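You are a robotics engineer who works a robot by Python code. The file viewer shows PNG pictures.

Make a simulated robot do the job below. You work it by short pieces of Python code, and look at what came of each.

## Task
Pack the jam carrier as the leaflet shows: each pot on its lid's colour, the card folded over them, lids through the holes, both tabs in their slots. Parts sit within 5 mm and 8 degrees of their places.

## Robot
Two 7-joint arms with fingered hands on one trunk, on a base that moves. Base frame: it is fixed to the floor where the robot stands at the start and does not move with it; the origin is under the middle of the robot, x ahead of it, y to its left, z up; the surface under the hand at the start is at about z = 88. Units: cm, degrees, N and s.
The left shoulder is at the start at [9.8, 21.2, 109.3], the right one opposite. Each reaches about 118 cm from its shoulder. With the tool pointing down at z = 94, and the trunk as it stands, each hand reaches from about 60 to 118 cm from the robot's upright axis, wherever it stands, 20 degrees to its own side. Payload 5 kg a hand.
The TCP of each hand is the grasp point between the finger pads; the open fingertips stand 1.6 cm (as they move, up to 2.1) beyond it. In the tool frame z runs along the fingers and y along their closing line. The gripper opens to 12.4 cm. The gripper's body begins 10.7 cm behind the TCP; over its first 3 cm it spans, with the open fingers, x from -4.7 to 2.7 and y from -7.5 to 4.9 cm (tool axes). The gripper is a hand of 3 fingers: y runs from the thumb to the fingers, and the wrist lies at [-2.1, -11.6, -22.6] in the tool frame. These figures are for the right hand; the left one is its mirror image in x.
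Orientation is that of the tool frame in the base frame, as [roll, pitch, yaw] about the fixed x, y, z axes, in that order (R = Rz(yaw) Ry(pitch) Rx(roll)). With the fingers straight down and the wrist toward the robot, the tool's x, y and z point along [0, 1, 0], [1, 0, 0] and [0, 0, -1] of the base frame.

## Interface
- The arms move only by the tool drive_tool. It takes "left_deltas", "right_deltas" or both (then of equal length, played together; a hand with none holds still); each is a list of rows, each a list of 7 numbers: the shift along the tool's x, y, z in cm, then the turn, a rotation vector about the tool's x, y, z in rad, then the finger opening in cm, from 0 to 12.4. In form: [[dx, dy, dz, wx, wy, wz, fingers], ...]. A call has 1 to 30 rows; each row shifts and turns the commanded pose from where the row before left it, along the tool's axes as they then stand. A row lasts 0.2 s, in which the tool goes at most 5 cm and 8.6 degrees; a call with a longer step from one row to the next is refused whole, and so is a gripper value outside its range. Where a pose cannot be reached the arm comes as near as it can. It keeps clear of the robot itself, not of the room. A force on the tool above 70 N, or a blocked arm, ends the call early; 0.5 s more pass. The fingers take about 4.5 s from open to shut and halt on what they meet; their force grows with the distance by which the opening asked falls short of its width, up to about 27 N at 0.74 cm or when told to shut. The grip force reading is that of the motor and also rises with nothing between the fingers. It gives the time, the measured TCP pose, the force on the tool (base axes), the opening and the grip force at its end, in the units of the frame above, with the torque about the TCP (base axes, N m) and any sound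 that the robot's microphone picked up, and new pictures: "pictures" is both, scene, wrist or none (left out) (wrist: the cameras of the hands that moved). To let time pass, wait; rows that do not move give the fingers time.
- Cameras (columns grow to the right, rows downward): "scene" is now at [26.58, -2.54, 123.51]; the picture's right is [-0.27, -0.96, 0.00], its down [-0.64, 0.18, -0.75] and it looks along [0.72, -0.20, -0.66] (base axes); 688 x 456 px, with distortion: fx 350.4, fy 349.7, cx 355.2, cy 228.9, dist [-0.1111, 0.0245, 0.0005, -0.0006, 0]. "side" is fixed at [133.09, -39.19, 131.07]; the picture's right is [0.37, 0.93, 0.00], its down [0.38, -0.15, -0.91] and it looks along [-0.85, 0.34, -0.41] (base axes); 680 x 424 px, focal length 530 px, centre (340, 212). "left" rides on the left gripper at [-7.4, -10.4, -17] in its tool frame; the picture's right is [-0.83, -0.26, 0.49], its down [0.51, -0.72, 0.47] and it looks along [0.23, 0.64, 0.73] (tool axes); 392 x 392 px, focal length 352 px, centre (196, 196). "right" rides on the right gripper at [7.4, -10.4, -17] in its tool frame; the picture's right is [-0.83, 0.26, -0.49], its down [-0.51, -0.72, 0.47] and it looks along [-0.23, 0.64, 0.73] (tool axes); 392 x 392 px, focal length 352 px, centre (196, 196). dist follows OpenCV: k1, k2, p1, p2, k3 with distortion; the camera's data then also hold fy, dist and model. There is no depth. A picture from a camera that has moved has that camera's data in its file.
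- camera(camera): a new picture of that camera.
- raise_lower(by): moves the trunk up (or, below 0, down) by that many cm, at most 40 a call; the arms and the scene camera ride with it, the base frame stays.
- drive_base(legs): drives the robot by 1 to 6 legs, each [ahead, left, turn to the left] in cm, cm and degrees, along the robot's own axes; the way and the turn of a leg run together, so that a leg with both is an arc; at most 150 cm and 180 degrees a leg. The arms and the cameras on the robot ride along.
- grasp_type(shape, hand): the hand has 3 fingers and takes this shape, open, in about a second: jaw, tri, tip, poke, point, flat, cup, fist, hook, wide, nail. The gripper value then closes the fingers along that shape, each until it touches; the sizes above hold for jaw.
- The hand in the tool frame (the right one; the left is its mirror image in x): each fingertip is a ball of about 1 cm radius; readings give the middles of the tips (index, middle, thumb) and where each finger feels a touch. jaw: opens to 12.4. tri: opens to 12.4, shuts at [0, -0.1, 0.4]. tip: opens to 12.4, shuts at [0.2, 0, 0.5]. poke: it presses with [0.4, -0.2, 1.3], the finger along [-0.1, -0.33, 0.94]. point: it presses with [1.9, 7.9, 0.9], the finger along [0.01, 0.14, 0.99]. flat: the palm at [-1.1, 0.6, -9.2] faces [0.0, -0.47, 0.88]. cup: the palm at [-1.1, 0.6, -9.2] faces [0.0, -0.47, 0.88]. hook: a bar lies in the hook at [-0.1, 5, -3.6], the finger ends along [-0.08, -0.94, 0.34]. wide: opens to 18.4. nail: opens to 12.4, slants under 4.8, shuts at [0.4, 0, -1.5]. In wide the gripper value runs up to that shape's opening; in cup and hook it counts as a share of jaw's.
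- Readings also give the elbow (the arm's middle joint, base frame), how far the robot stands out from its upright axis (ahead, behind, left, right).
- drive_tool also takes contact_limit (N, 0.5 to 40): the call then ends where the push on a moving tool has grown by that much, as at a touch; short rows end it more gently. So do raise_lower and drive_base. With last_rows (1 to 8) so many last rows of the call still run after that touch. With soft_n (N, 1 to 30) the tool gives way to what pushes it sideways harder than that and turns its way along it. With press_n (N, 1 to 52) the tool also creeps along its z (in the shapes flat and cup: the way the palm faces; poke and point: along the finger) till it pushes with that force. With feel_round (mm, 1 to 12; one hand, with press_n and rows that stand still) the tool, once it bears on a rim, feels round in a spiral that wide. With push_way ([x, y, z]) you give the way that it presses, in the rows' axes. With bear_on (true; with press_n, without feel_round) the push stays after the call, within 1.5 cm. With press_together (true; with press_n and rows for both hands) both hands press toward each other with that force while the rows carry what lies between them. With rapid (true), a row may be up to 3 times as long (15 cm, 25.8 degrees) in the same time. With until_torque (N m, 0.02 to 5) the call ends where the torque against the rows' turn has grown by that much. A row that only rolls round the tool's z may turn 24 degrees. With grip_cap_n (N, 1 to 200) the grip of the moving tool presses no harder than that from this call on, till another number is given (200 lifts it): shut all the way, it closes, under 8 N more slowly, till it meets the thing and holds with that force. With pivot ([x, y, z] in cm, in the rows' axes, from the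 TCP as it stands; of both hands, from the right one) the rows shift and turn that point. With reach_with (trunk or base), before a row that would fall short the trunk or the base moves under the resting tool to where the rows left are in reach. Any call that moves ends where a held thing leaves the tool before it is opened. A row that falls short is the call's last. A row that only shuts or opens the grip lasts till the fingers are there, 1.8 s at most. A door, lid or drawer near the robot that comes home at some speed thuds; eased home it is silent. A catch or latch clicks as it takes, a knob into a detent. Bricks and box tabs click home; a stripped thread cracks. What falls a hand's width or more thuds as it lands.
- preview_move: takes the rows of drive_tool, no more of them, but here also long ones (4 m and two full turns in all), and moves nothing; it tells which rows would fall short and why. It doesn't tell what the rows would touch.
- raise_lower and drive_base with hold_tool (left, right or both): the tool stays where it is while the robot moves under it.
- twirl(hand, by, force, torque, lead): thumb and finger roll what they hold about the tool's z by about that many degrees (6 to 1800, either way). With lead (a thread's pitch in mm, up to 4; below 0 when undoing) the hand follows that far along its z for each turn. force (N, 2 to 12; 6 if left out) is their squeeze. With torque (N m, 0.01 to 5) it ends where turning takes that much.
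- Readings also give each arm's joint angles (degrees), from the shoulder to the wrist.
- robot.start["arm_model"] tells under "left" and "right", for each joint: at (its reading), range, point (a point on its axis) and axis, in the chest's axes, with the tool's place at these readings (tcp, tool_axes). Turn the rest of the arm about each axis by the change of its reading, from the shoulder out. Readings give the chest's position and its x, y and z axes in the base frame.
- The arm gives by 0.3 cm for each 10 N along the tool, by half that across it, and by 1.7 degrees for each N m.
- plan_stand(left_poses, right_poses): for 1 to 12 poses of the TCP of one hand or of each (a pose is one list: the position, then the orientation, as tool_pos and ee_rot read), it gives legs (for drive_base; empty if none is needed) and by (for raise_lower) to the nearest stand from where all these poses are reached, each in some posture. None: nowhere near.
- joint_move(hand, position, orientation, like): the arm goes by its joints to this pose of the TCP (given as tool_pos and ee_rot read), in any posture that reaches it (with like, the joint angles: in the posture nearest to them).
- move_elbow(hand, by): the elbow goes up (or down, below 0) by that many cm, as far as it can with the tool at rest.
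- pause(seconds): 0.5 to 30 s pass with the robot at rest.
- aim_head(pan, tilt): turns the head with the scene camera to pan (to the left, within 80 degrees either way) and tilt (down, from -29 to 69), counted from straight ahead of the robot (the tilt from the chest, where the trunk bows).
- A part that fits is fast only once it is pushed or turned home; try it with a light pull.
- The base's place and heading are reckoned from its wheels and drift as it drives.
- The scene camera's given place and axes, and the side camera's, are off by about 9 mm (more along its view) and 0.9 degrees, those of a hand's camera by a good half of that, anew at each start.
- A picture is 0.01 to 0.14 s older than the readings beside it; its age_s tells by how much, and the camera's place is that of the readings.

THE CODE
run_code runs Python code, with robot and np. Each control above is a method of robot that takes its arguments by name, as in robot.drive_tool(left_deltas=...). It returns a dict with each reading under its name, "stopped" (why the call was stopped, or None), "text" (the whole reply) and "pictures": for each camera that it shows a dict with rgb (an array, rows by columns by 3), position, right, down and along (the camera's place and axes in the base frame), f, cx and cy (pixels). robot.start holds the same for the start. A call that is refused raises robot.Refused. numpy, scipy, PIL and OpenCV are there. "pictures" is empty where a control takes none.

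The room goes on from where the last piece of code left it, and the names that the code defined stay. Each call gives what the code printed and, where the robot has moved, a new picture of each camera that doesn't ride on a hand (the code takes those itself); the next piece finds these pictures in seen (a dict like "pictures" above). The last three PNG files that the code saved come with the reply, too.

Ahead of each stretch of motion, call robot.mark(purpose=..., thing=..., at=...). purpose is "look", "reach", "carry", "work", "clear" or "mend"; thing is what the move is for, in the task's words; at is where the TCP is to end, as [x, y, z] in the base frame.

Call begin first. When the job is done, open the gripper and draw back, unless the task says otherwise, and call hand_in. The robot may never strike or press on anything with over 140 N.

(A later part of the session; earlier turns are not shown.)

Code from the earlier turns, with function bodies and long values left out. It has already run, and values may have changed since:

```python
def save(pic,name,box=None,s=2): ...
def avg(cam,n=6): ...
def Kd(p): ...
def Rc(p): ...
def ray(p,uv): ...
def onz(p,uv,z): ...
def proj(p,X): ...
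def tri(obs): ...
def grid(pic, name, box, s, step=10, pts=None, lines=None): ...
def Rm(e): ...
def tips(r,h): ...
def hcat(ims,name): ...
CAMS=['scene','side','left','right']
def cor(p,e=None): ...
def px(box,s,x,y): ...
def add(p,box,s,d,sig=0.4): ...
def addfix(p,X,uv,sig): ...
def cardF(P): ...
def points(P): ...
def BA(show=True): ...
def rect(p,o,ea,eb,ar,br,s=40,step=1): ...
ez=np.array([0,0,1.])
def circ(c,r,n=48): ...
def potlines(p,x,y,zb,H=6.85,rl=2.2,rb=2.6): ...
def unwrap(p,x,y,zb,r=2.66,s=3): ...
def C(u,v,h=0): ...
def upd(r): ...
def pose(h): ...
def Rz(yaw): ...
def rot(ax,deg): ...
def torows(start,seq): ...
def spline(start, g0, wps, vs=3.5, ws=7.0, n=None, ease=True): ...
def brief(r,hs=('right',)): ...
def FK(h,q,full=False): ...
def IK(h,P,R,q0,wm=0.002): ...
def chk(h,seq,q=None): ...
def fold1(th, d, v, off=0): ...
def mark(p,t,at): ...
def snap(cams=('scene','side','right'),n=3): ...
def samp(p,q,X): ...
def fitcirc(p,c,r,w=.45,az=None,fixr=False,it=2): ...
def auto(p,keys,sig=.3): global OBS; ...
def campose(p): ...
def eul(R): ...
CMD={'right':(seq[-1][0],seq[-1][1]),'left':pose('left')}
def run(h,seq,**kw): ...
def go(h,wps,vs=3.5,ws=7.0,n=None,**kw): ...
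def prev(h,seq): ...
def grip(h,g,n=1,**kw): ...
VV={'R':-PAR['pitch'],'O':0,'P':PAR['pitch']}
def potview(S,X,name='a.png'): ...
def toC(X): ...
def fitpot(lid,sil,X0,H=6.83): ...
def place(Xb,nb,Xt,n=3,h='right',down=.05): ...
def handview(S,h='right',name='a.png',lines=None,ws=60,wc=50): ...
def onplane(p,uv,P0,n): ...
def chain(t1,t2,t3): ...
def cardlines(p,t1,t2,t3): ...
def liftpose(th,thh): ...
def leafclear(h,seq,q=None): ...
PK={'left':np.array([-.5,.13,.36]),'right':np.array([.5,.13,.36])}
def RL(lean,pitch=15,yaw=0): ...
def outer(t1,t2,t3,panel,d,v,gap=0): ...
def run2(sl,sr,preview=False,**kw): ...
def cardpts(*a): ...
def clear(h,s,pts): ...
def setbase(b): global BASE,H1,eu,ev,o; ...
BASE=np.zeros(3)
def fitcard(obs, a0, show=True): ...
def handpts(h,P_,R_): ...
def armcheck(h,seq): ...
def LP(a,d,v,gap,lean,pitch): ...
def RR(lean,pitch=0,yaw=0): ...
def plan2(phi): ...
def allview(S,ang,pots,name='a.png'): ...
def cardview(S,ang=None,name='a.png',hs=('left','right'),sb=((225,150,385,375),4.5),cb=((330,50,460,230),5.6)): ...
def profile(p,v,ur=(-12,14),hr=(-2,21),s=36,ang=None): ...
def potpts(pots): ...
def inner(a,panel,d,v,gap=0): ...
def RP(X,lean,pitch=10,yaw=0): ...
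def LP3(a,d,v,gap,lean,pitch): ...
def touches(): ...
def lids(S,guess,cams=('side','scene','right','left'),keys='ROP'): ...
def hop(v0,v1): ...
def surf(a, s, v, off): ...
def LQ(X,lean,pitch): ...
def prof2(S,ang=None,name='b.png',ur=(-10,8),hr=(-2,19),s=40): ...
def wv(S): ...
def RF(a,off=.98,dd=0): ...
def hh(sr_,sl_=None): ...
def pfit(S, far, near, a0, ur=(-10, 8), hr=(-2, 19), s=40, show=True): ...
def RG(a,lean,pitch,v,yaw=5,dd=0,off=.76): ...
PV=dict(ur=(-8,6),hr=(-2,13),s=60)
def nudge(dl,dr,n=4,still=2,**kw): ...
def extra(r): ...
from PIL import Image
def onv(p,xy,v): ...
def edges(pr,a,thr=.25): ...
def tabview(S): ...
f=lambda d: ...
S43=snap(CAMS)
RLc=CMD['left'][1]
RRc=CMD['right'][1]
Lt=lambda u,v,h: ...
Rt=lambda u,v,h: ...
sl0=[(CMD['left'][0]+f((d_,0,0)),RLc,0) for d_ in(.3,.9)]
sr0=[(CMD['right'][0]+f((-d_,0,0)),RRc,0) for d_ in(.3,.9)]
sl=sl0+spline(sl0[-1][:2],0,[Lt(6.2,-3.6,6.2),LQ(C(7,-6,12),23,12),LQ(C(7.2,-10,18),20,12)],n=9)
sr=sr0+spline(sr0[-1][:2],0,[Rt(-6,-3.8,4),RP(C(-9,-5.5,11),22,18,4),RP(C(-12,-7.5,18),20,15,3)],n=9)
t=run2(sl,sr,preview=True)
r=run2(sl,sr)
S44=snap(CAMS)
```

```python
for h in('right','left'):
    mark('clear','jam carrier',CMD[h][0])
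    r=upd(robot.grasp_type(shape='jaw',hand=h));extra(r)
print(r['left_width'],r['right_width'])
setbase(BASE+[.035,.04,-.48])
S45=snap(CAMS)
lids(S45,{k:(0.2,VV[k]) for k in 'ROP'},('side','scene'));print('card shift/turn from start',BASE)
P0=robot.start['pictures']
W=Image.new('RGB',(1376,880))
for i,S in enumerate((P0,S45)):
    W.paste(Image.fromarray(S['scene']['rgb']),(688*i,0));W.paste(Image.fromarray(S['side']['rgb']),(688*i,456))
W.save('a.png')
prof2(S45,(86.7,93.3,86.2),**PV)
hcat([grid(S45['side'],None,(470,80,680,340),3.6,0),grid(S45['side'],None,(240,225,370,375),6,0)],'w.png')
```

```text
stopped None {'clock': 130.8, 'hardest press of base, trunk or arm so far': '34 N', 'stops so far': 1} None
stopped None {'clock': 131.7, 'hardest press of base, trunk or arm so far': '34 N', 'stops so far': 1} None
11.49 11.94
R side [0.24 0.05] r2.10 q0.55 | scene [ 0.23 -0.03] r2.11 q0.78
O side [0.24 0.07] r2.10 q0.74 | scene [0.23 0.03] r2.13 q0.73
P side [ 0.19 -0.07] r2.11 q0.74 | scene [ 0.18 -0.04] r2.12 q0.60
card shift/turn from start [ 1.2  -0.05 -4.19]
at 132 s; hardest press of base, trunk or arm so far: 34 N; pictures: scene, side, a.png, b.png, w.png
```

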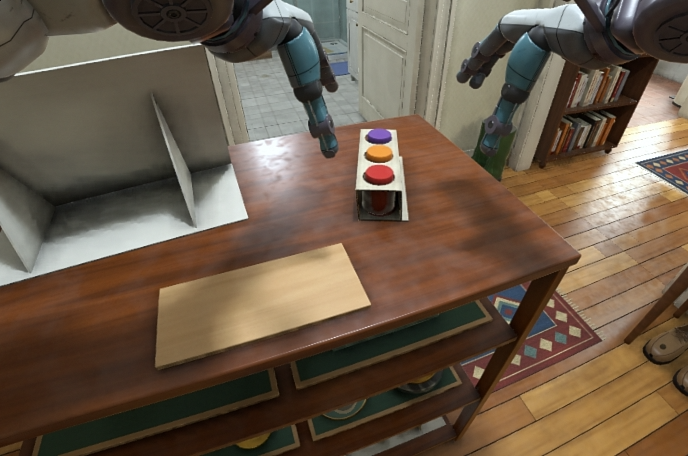

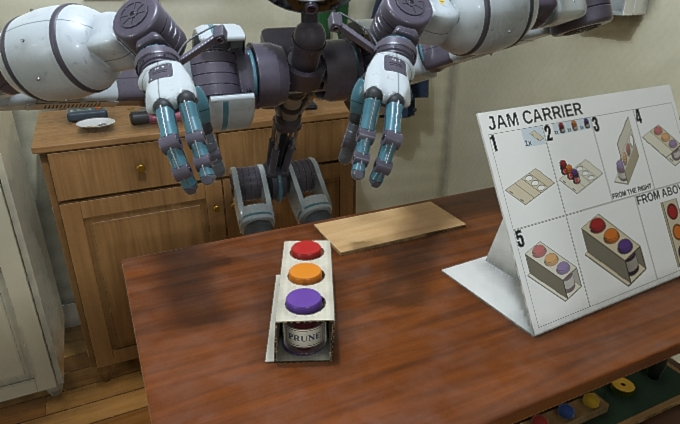

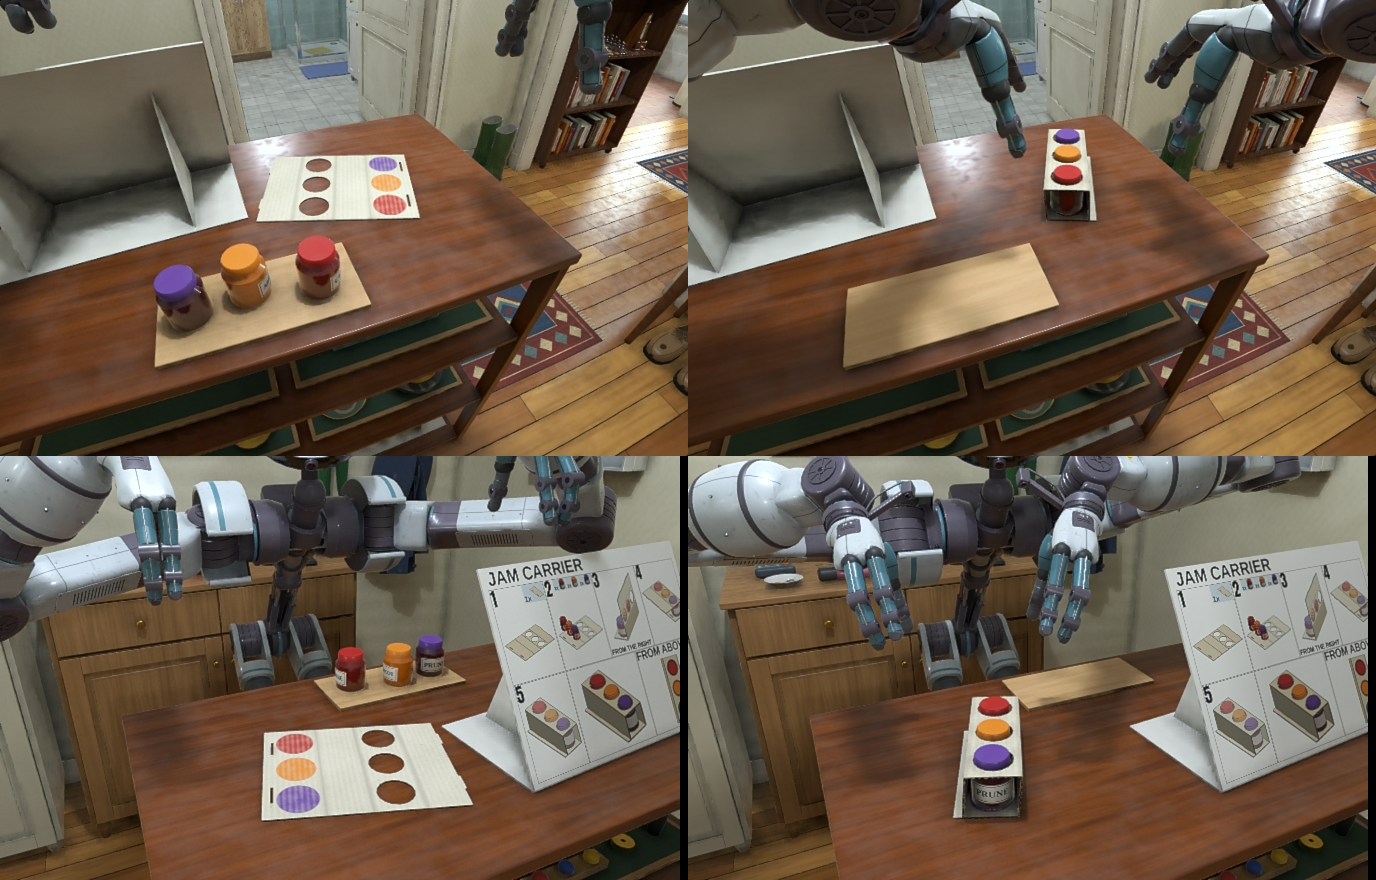

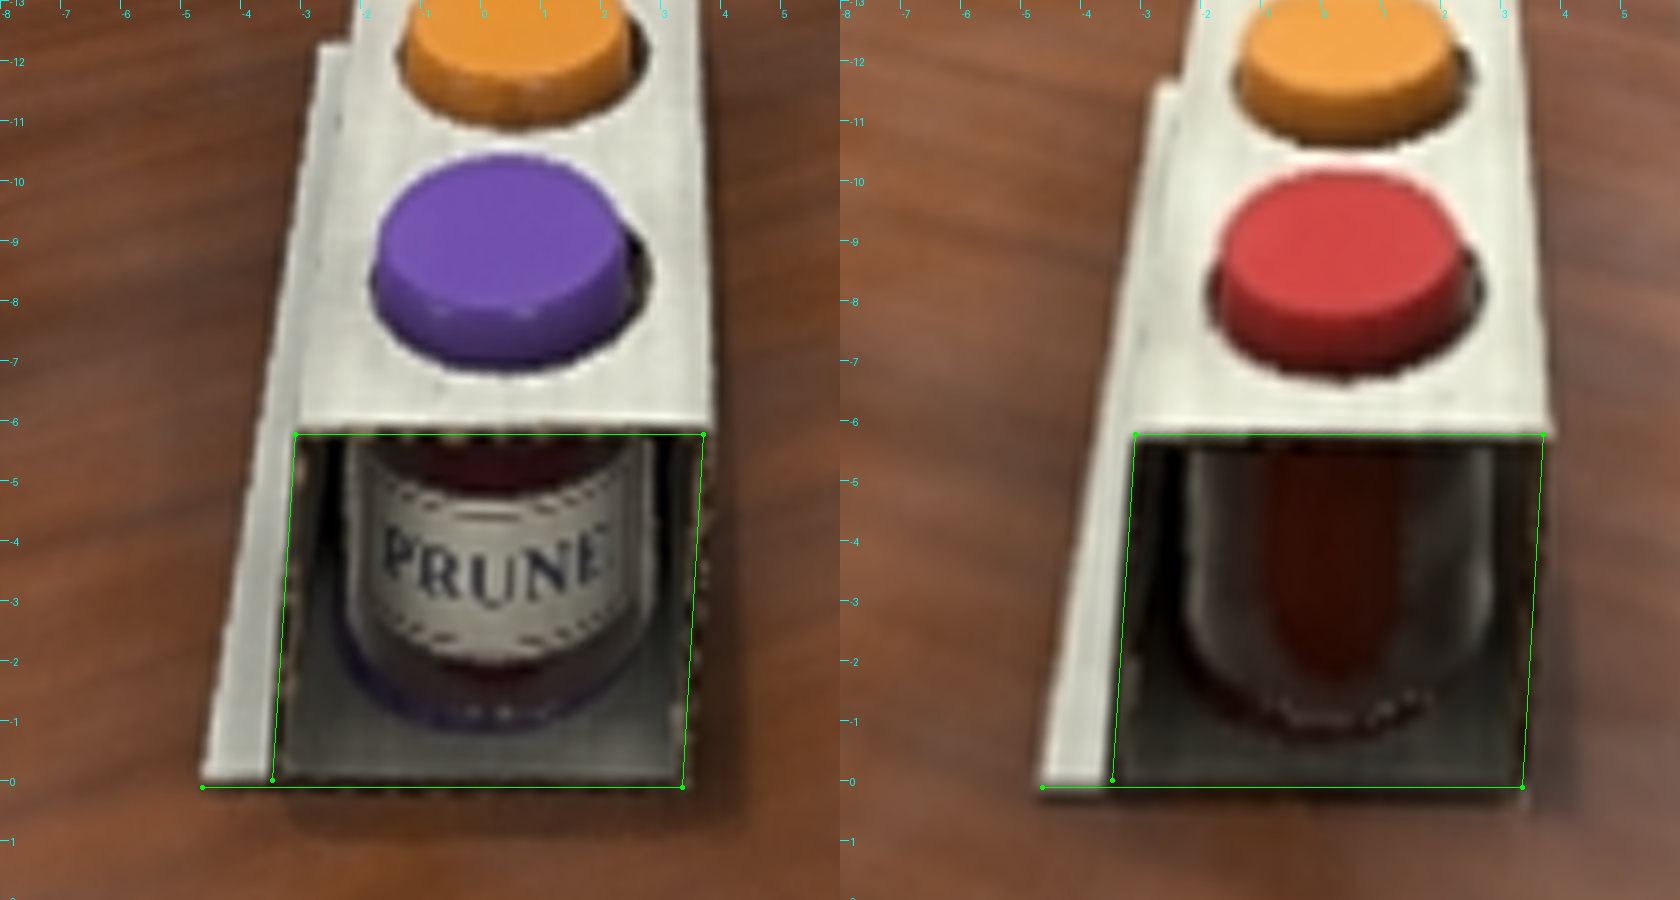

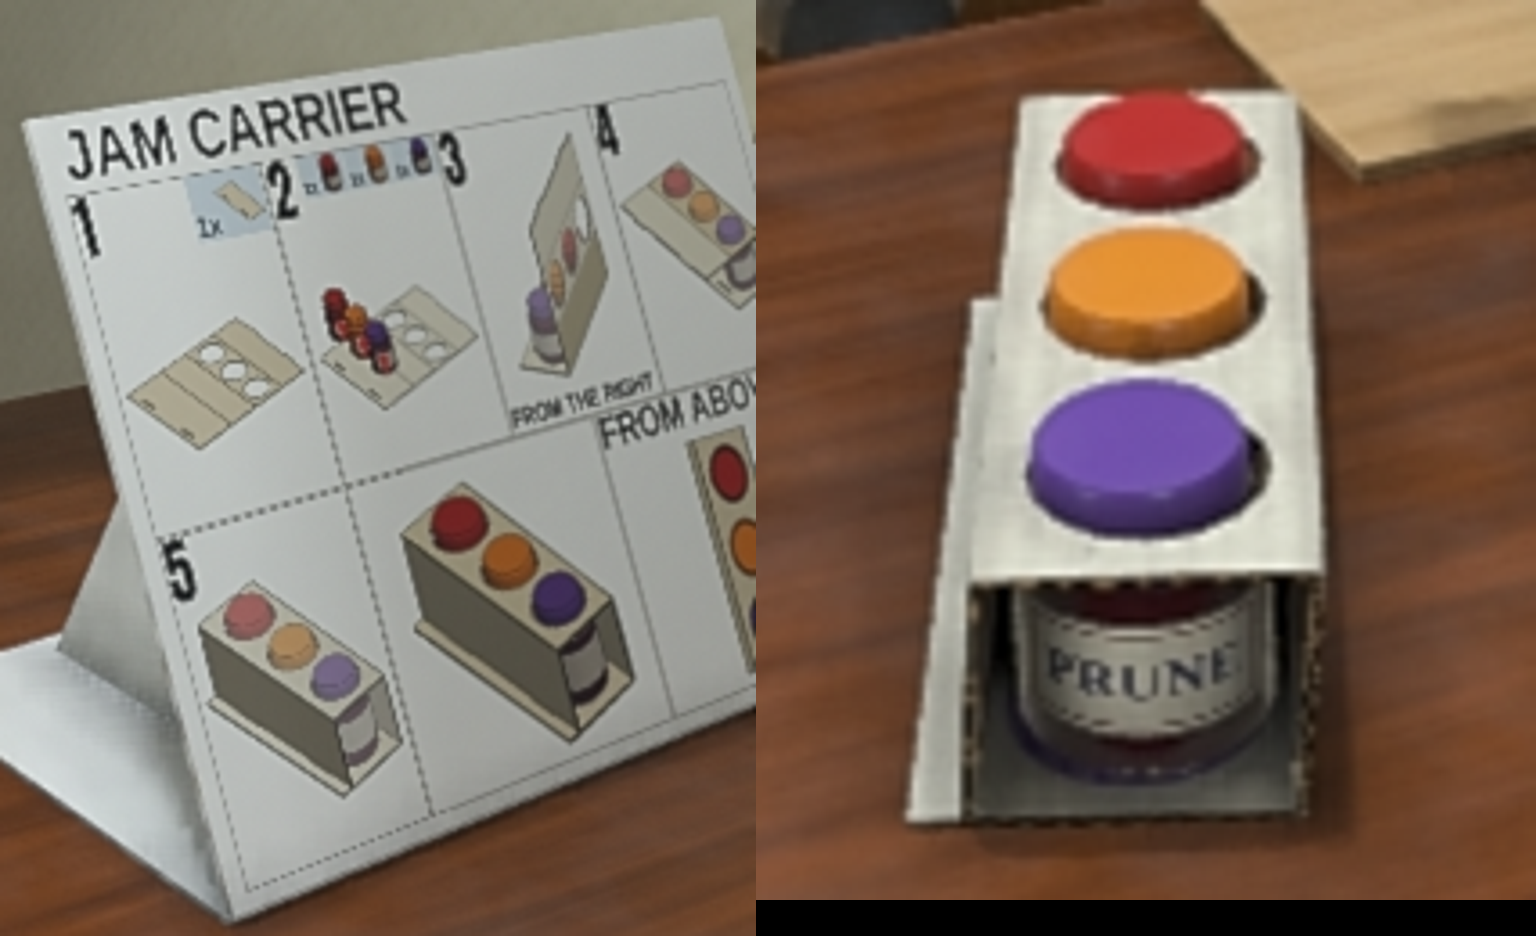

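Request:
hand_in()

```text
Handed in.
```

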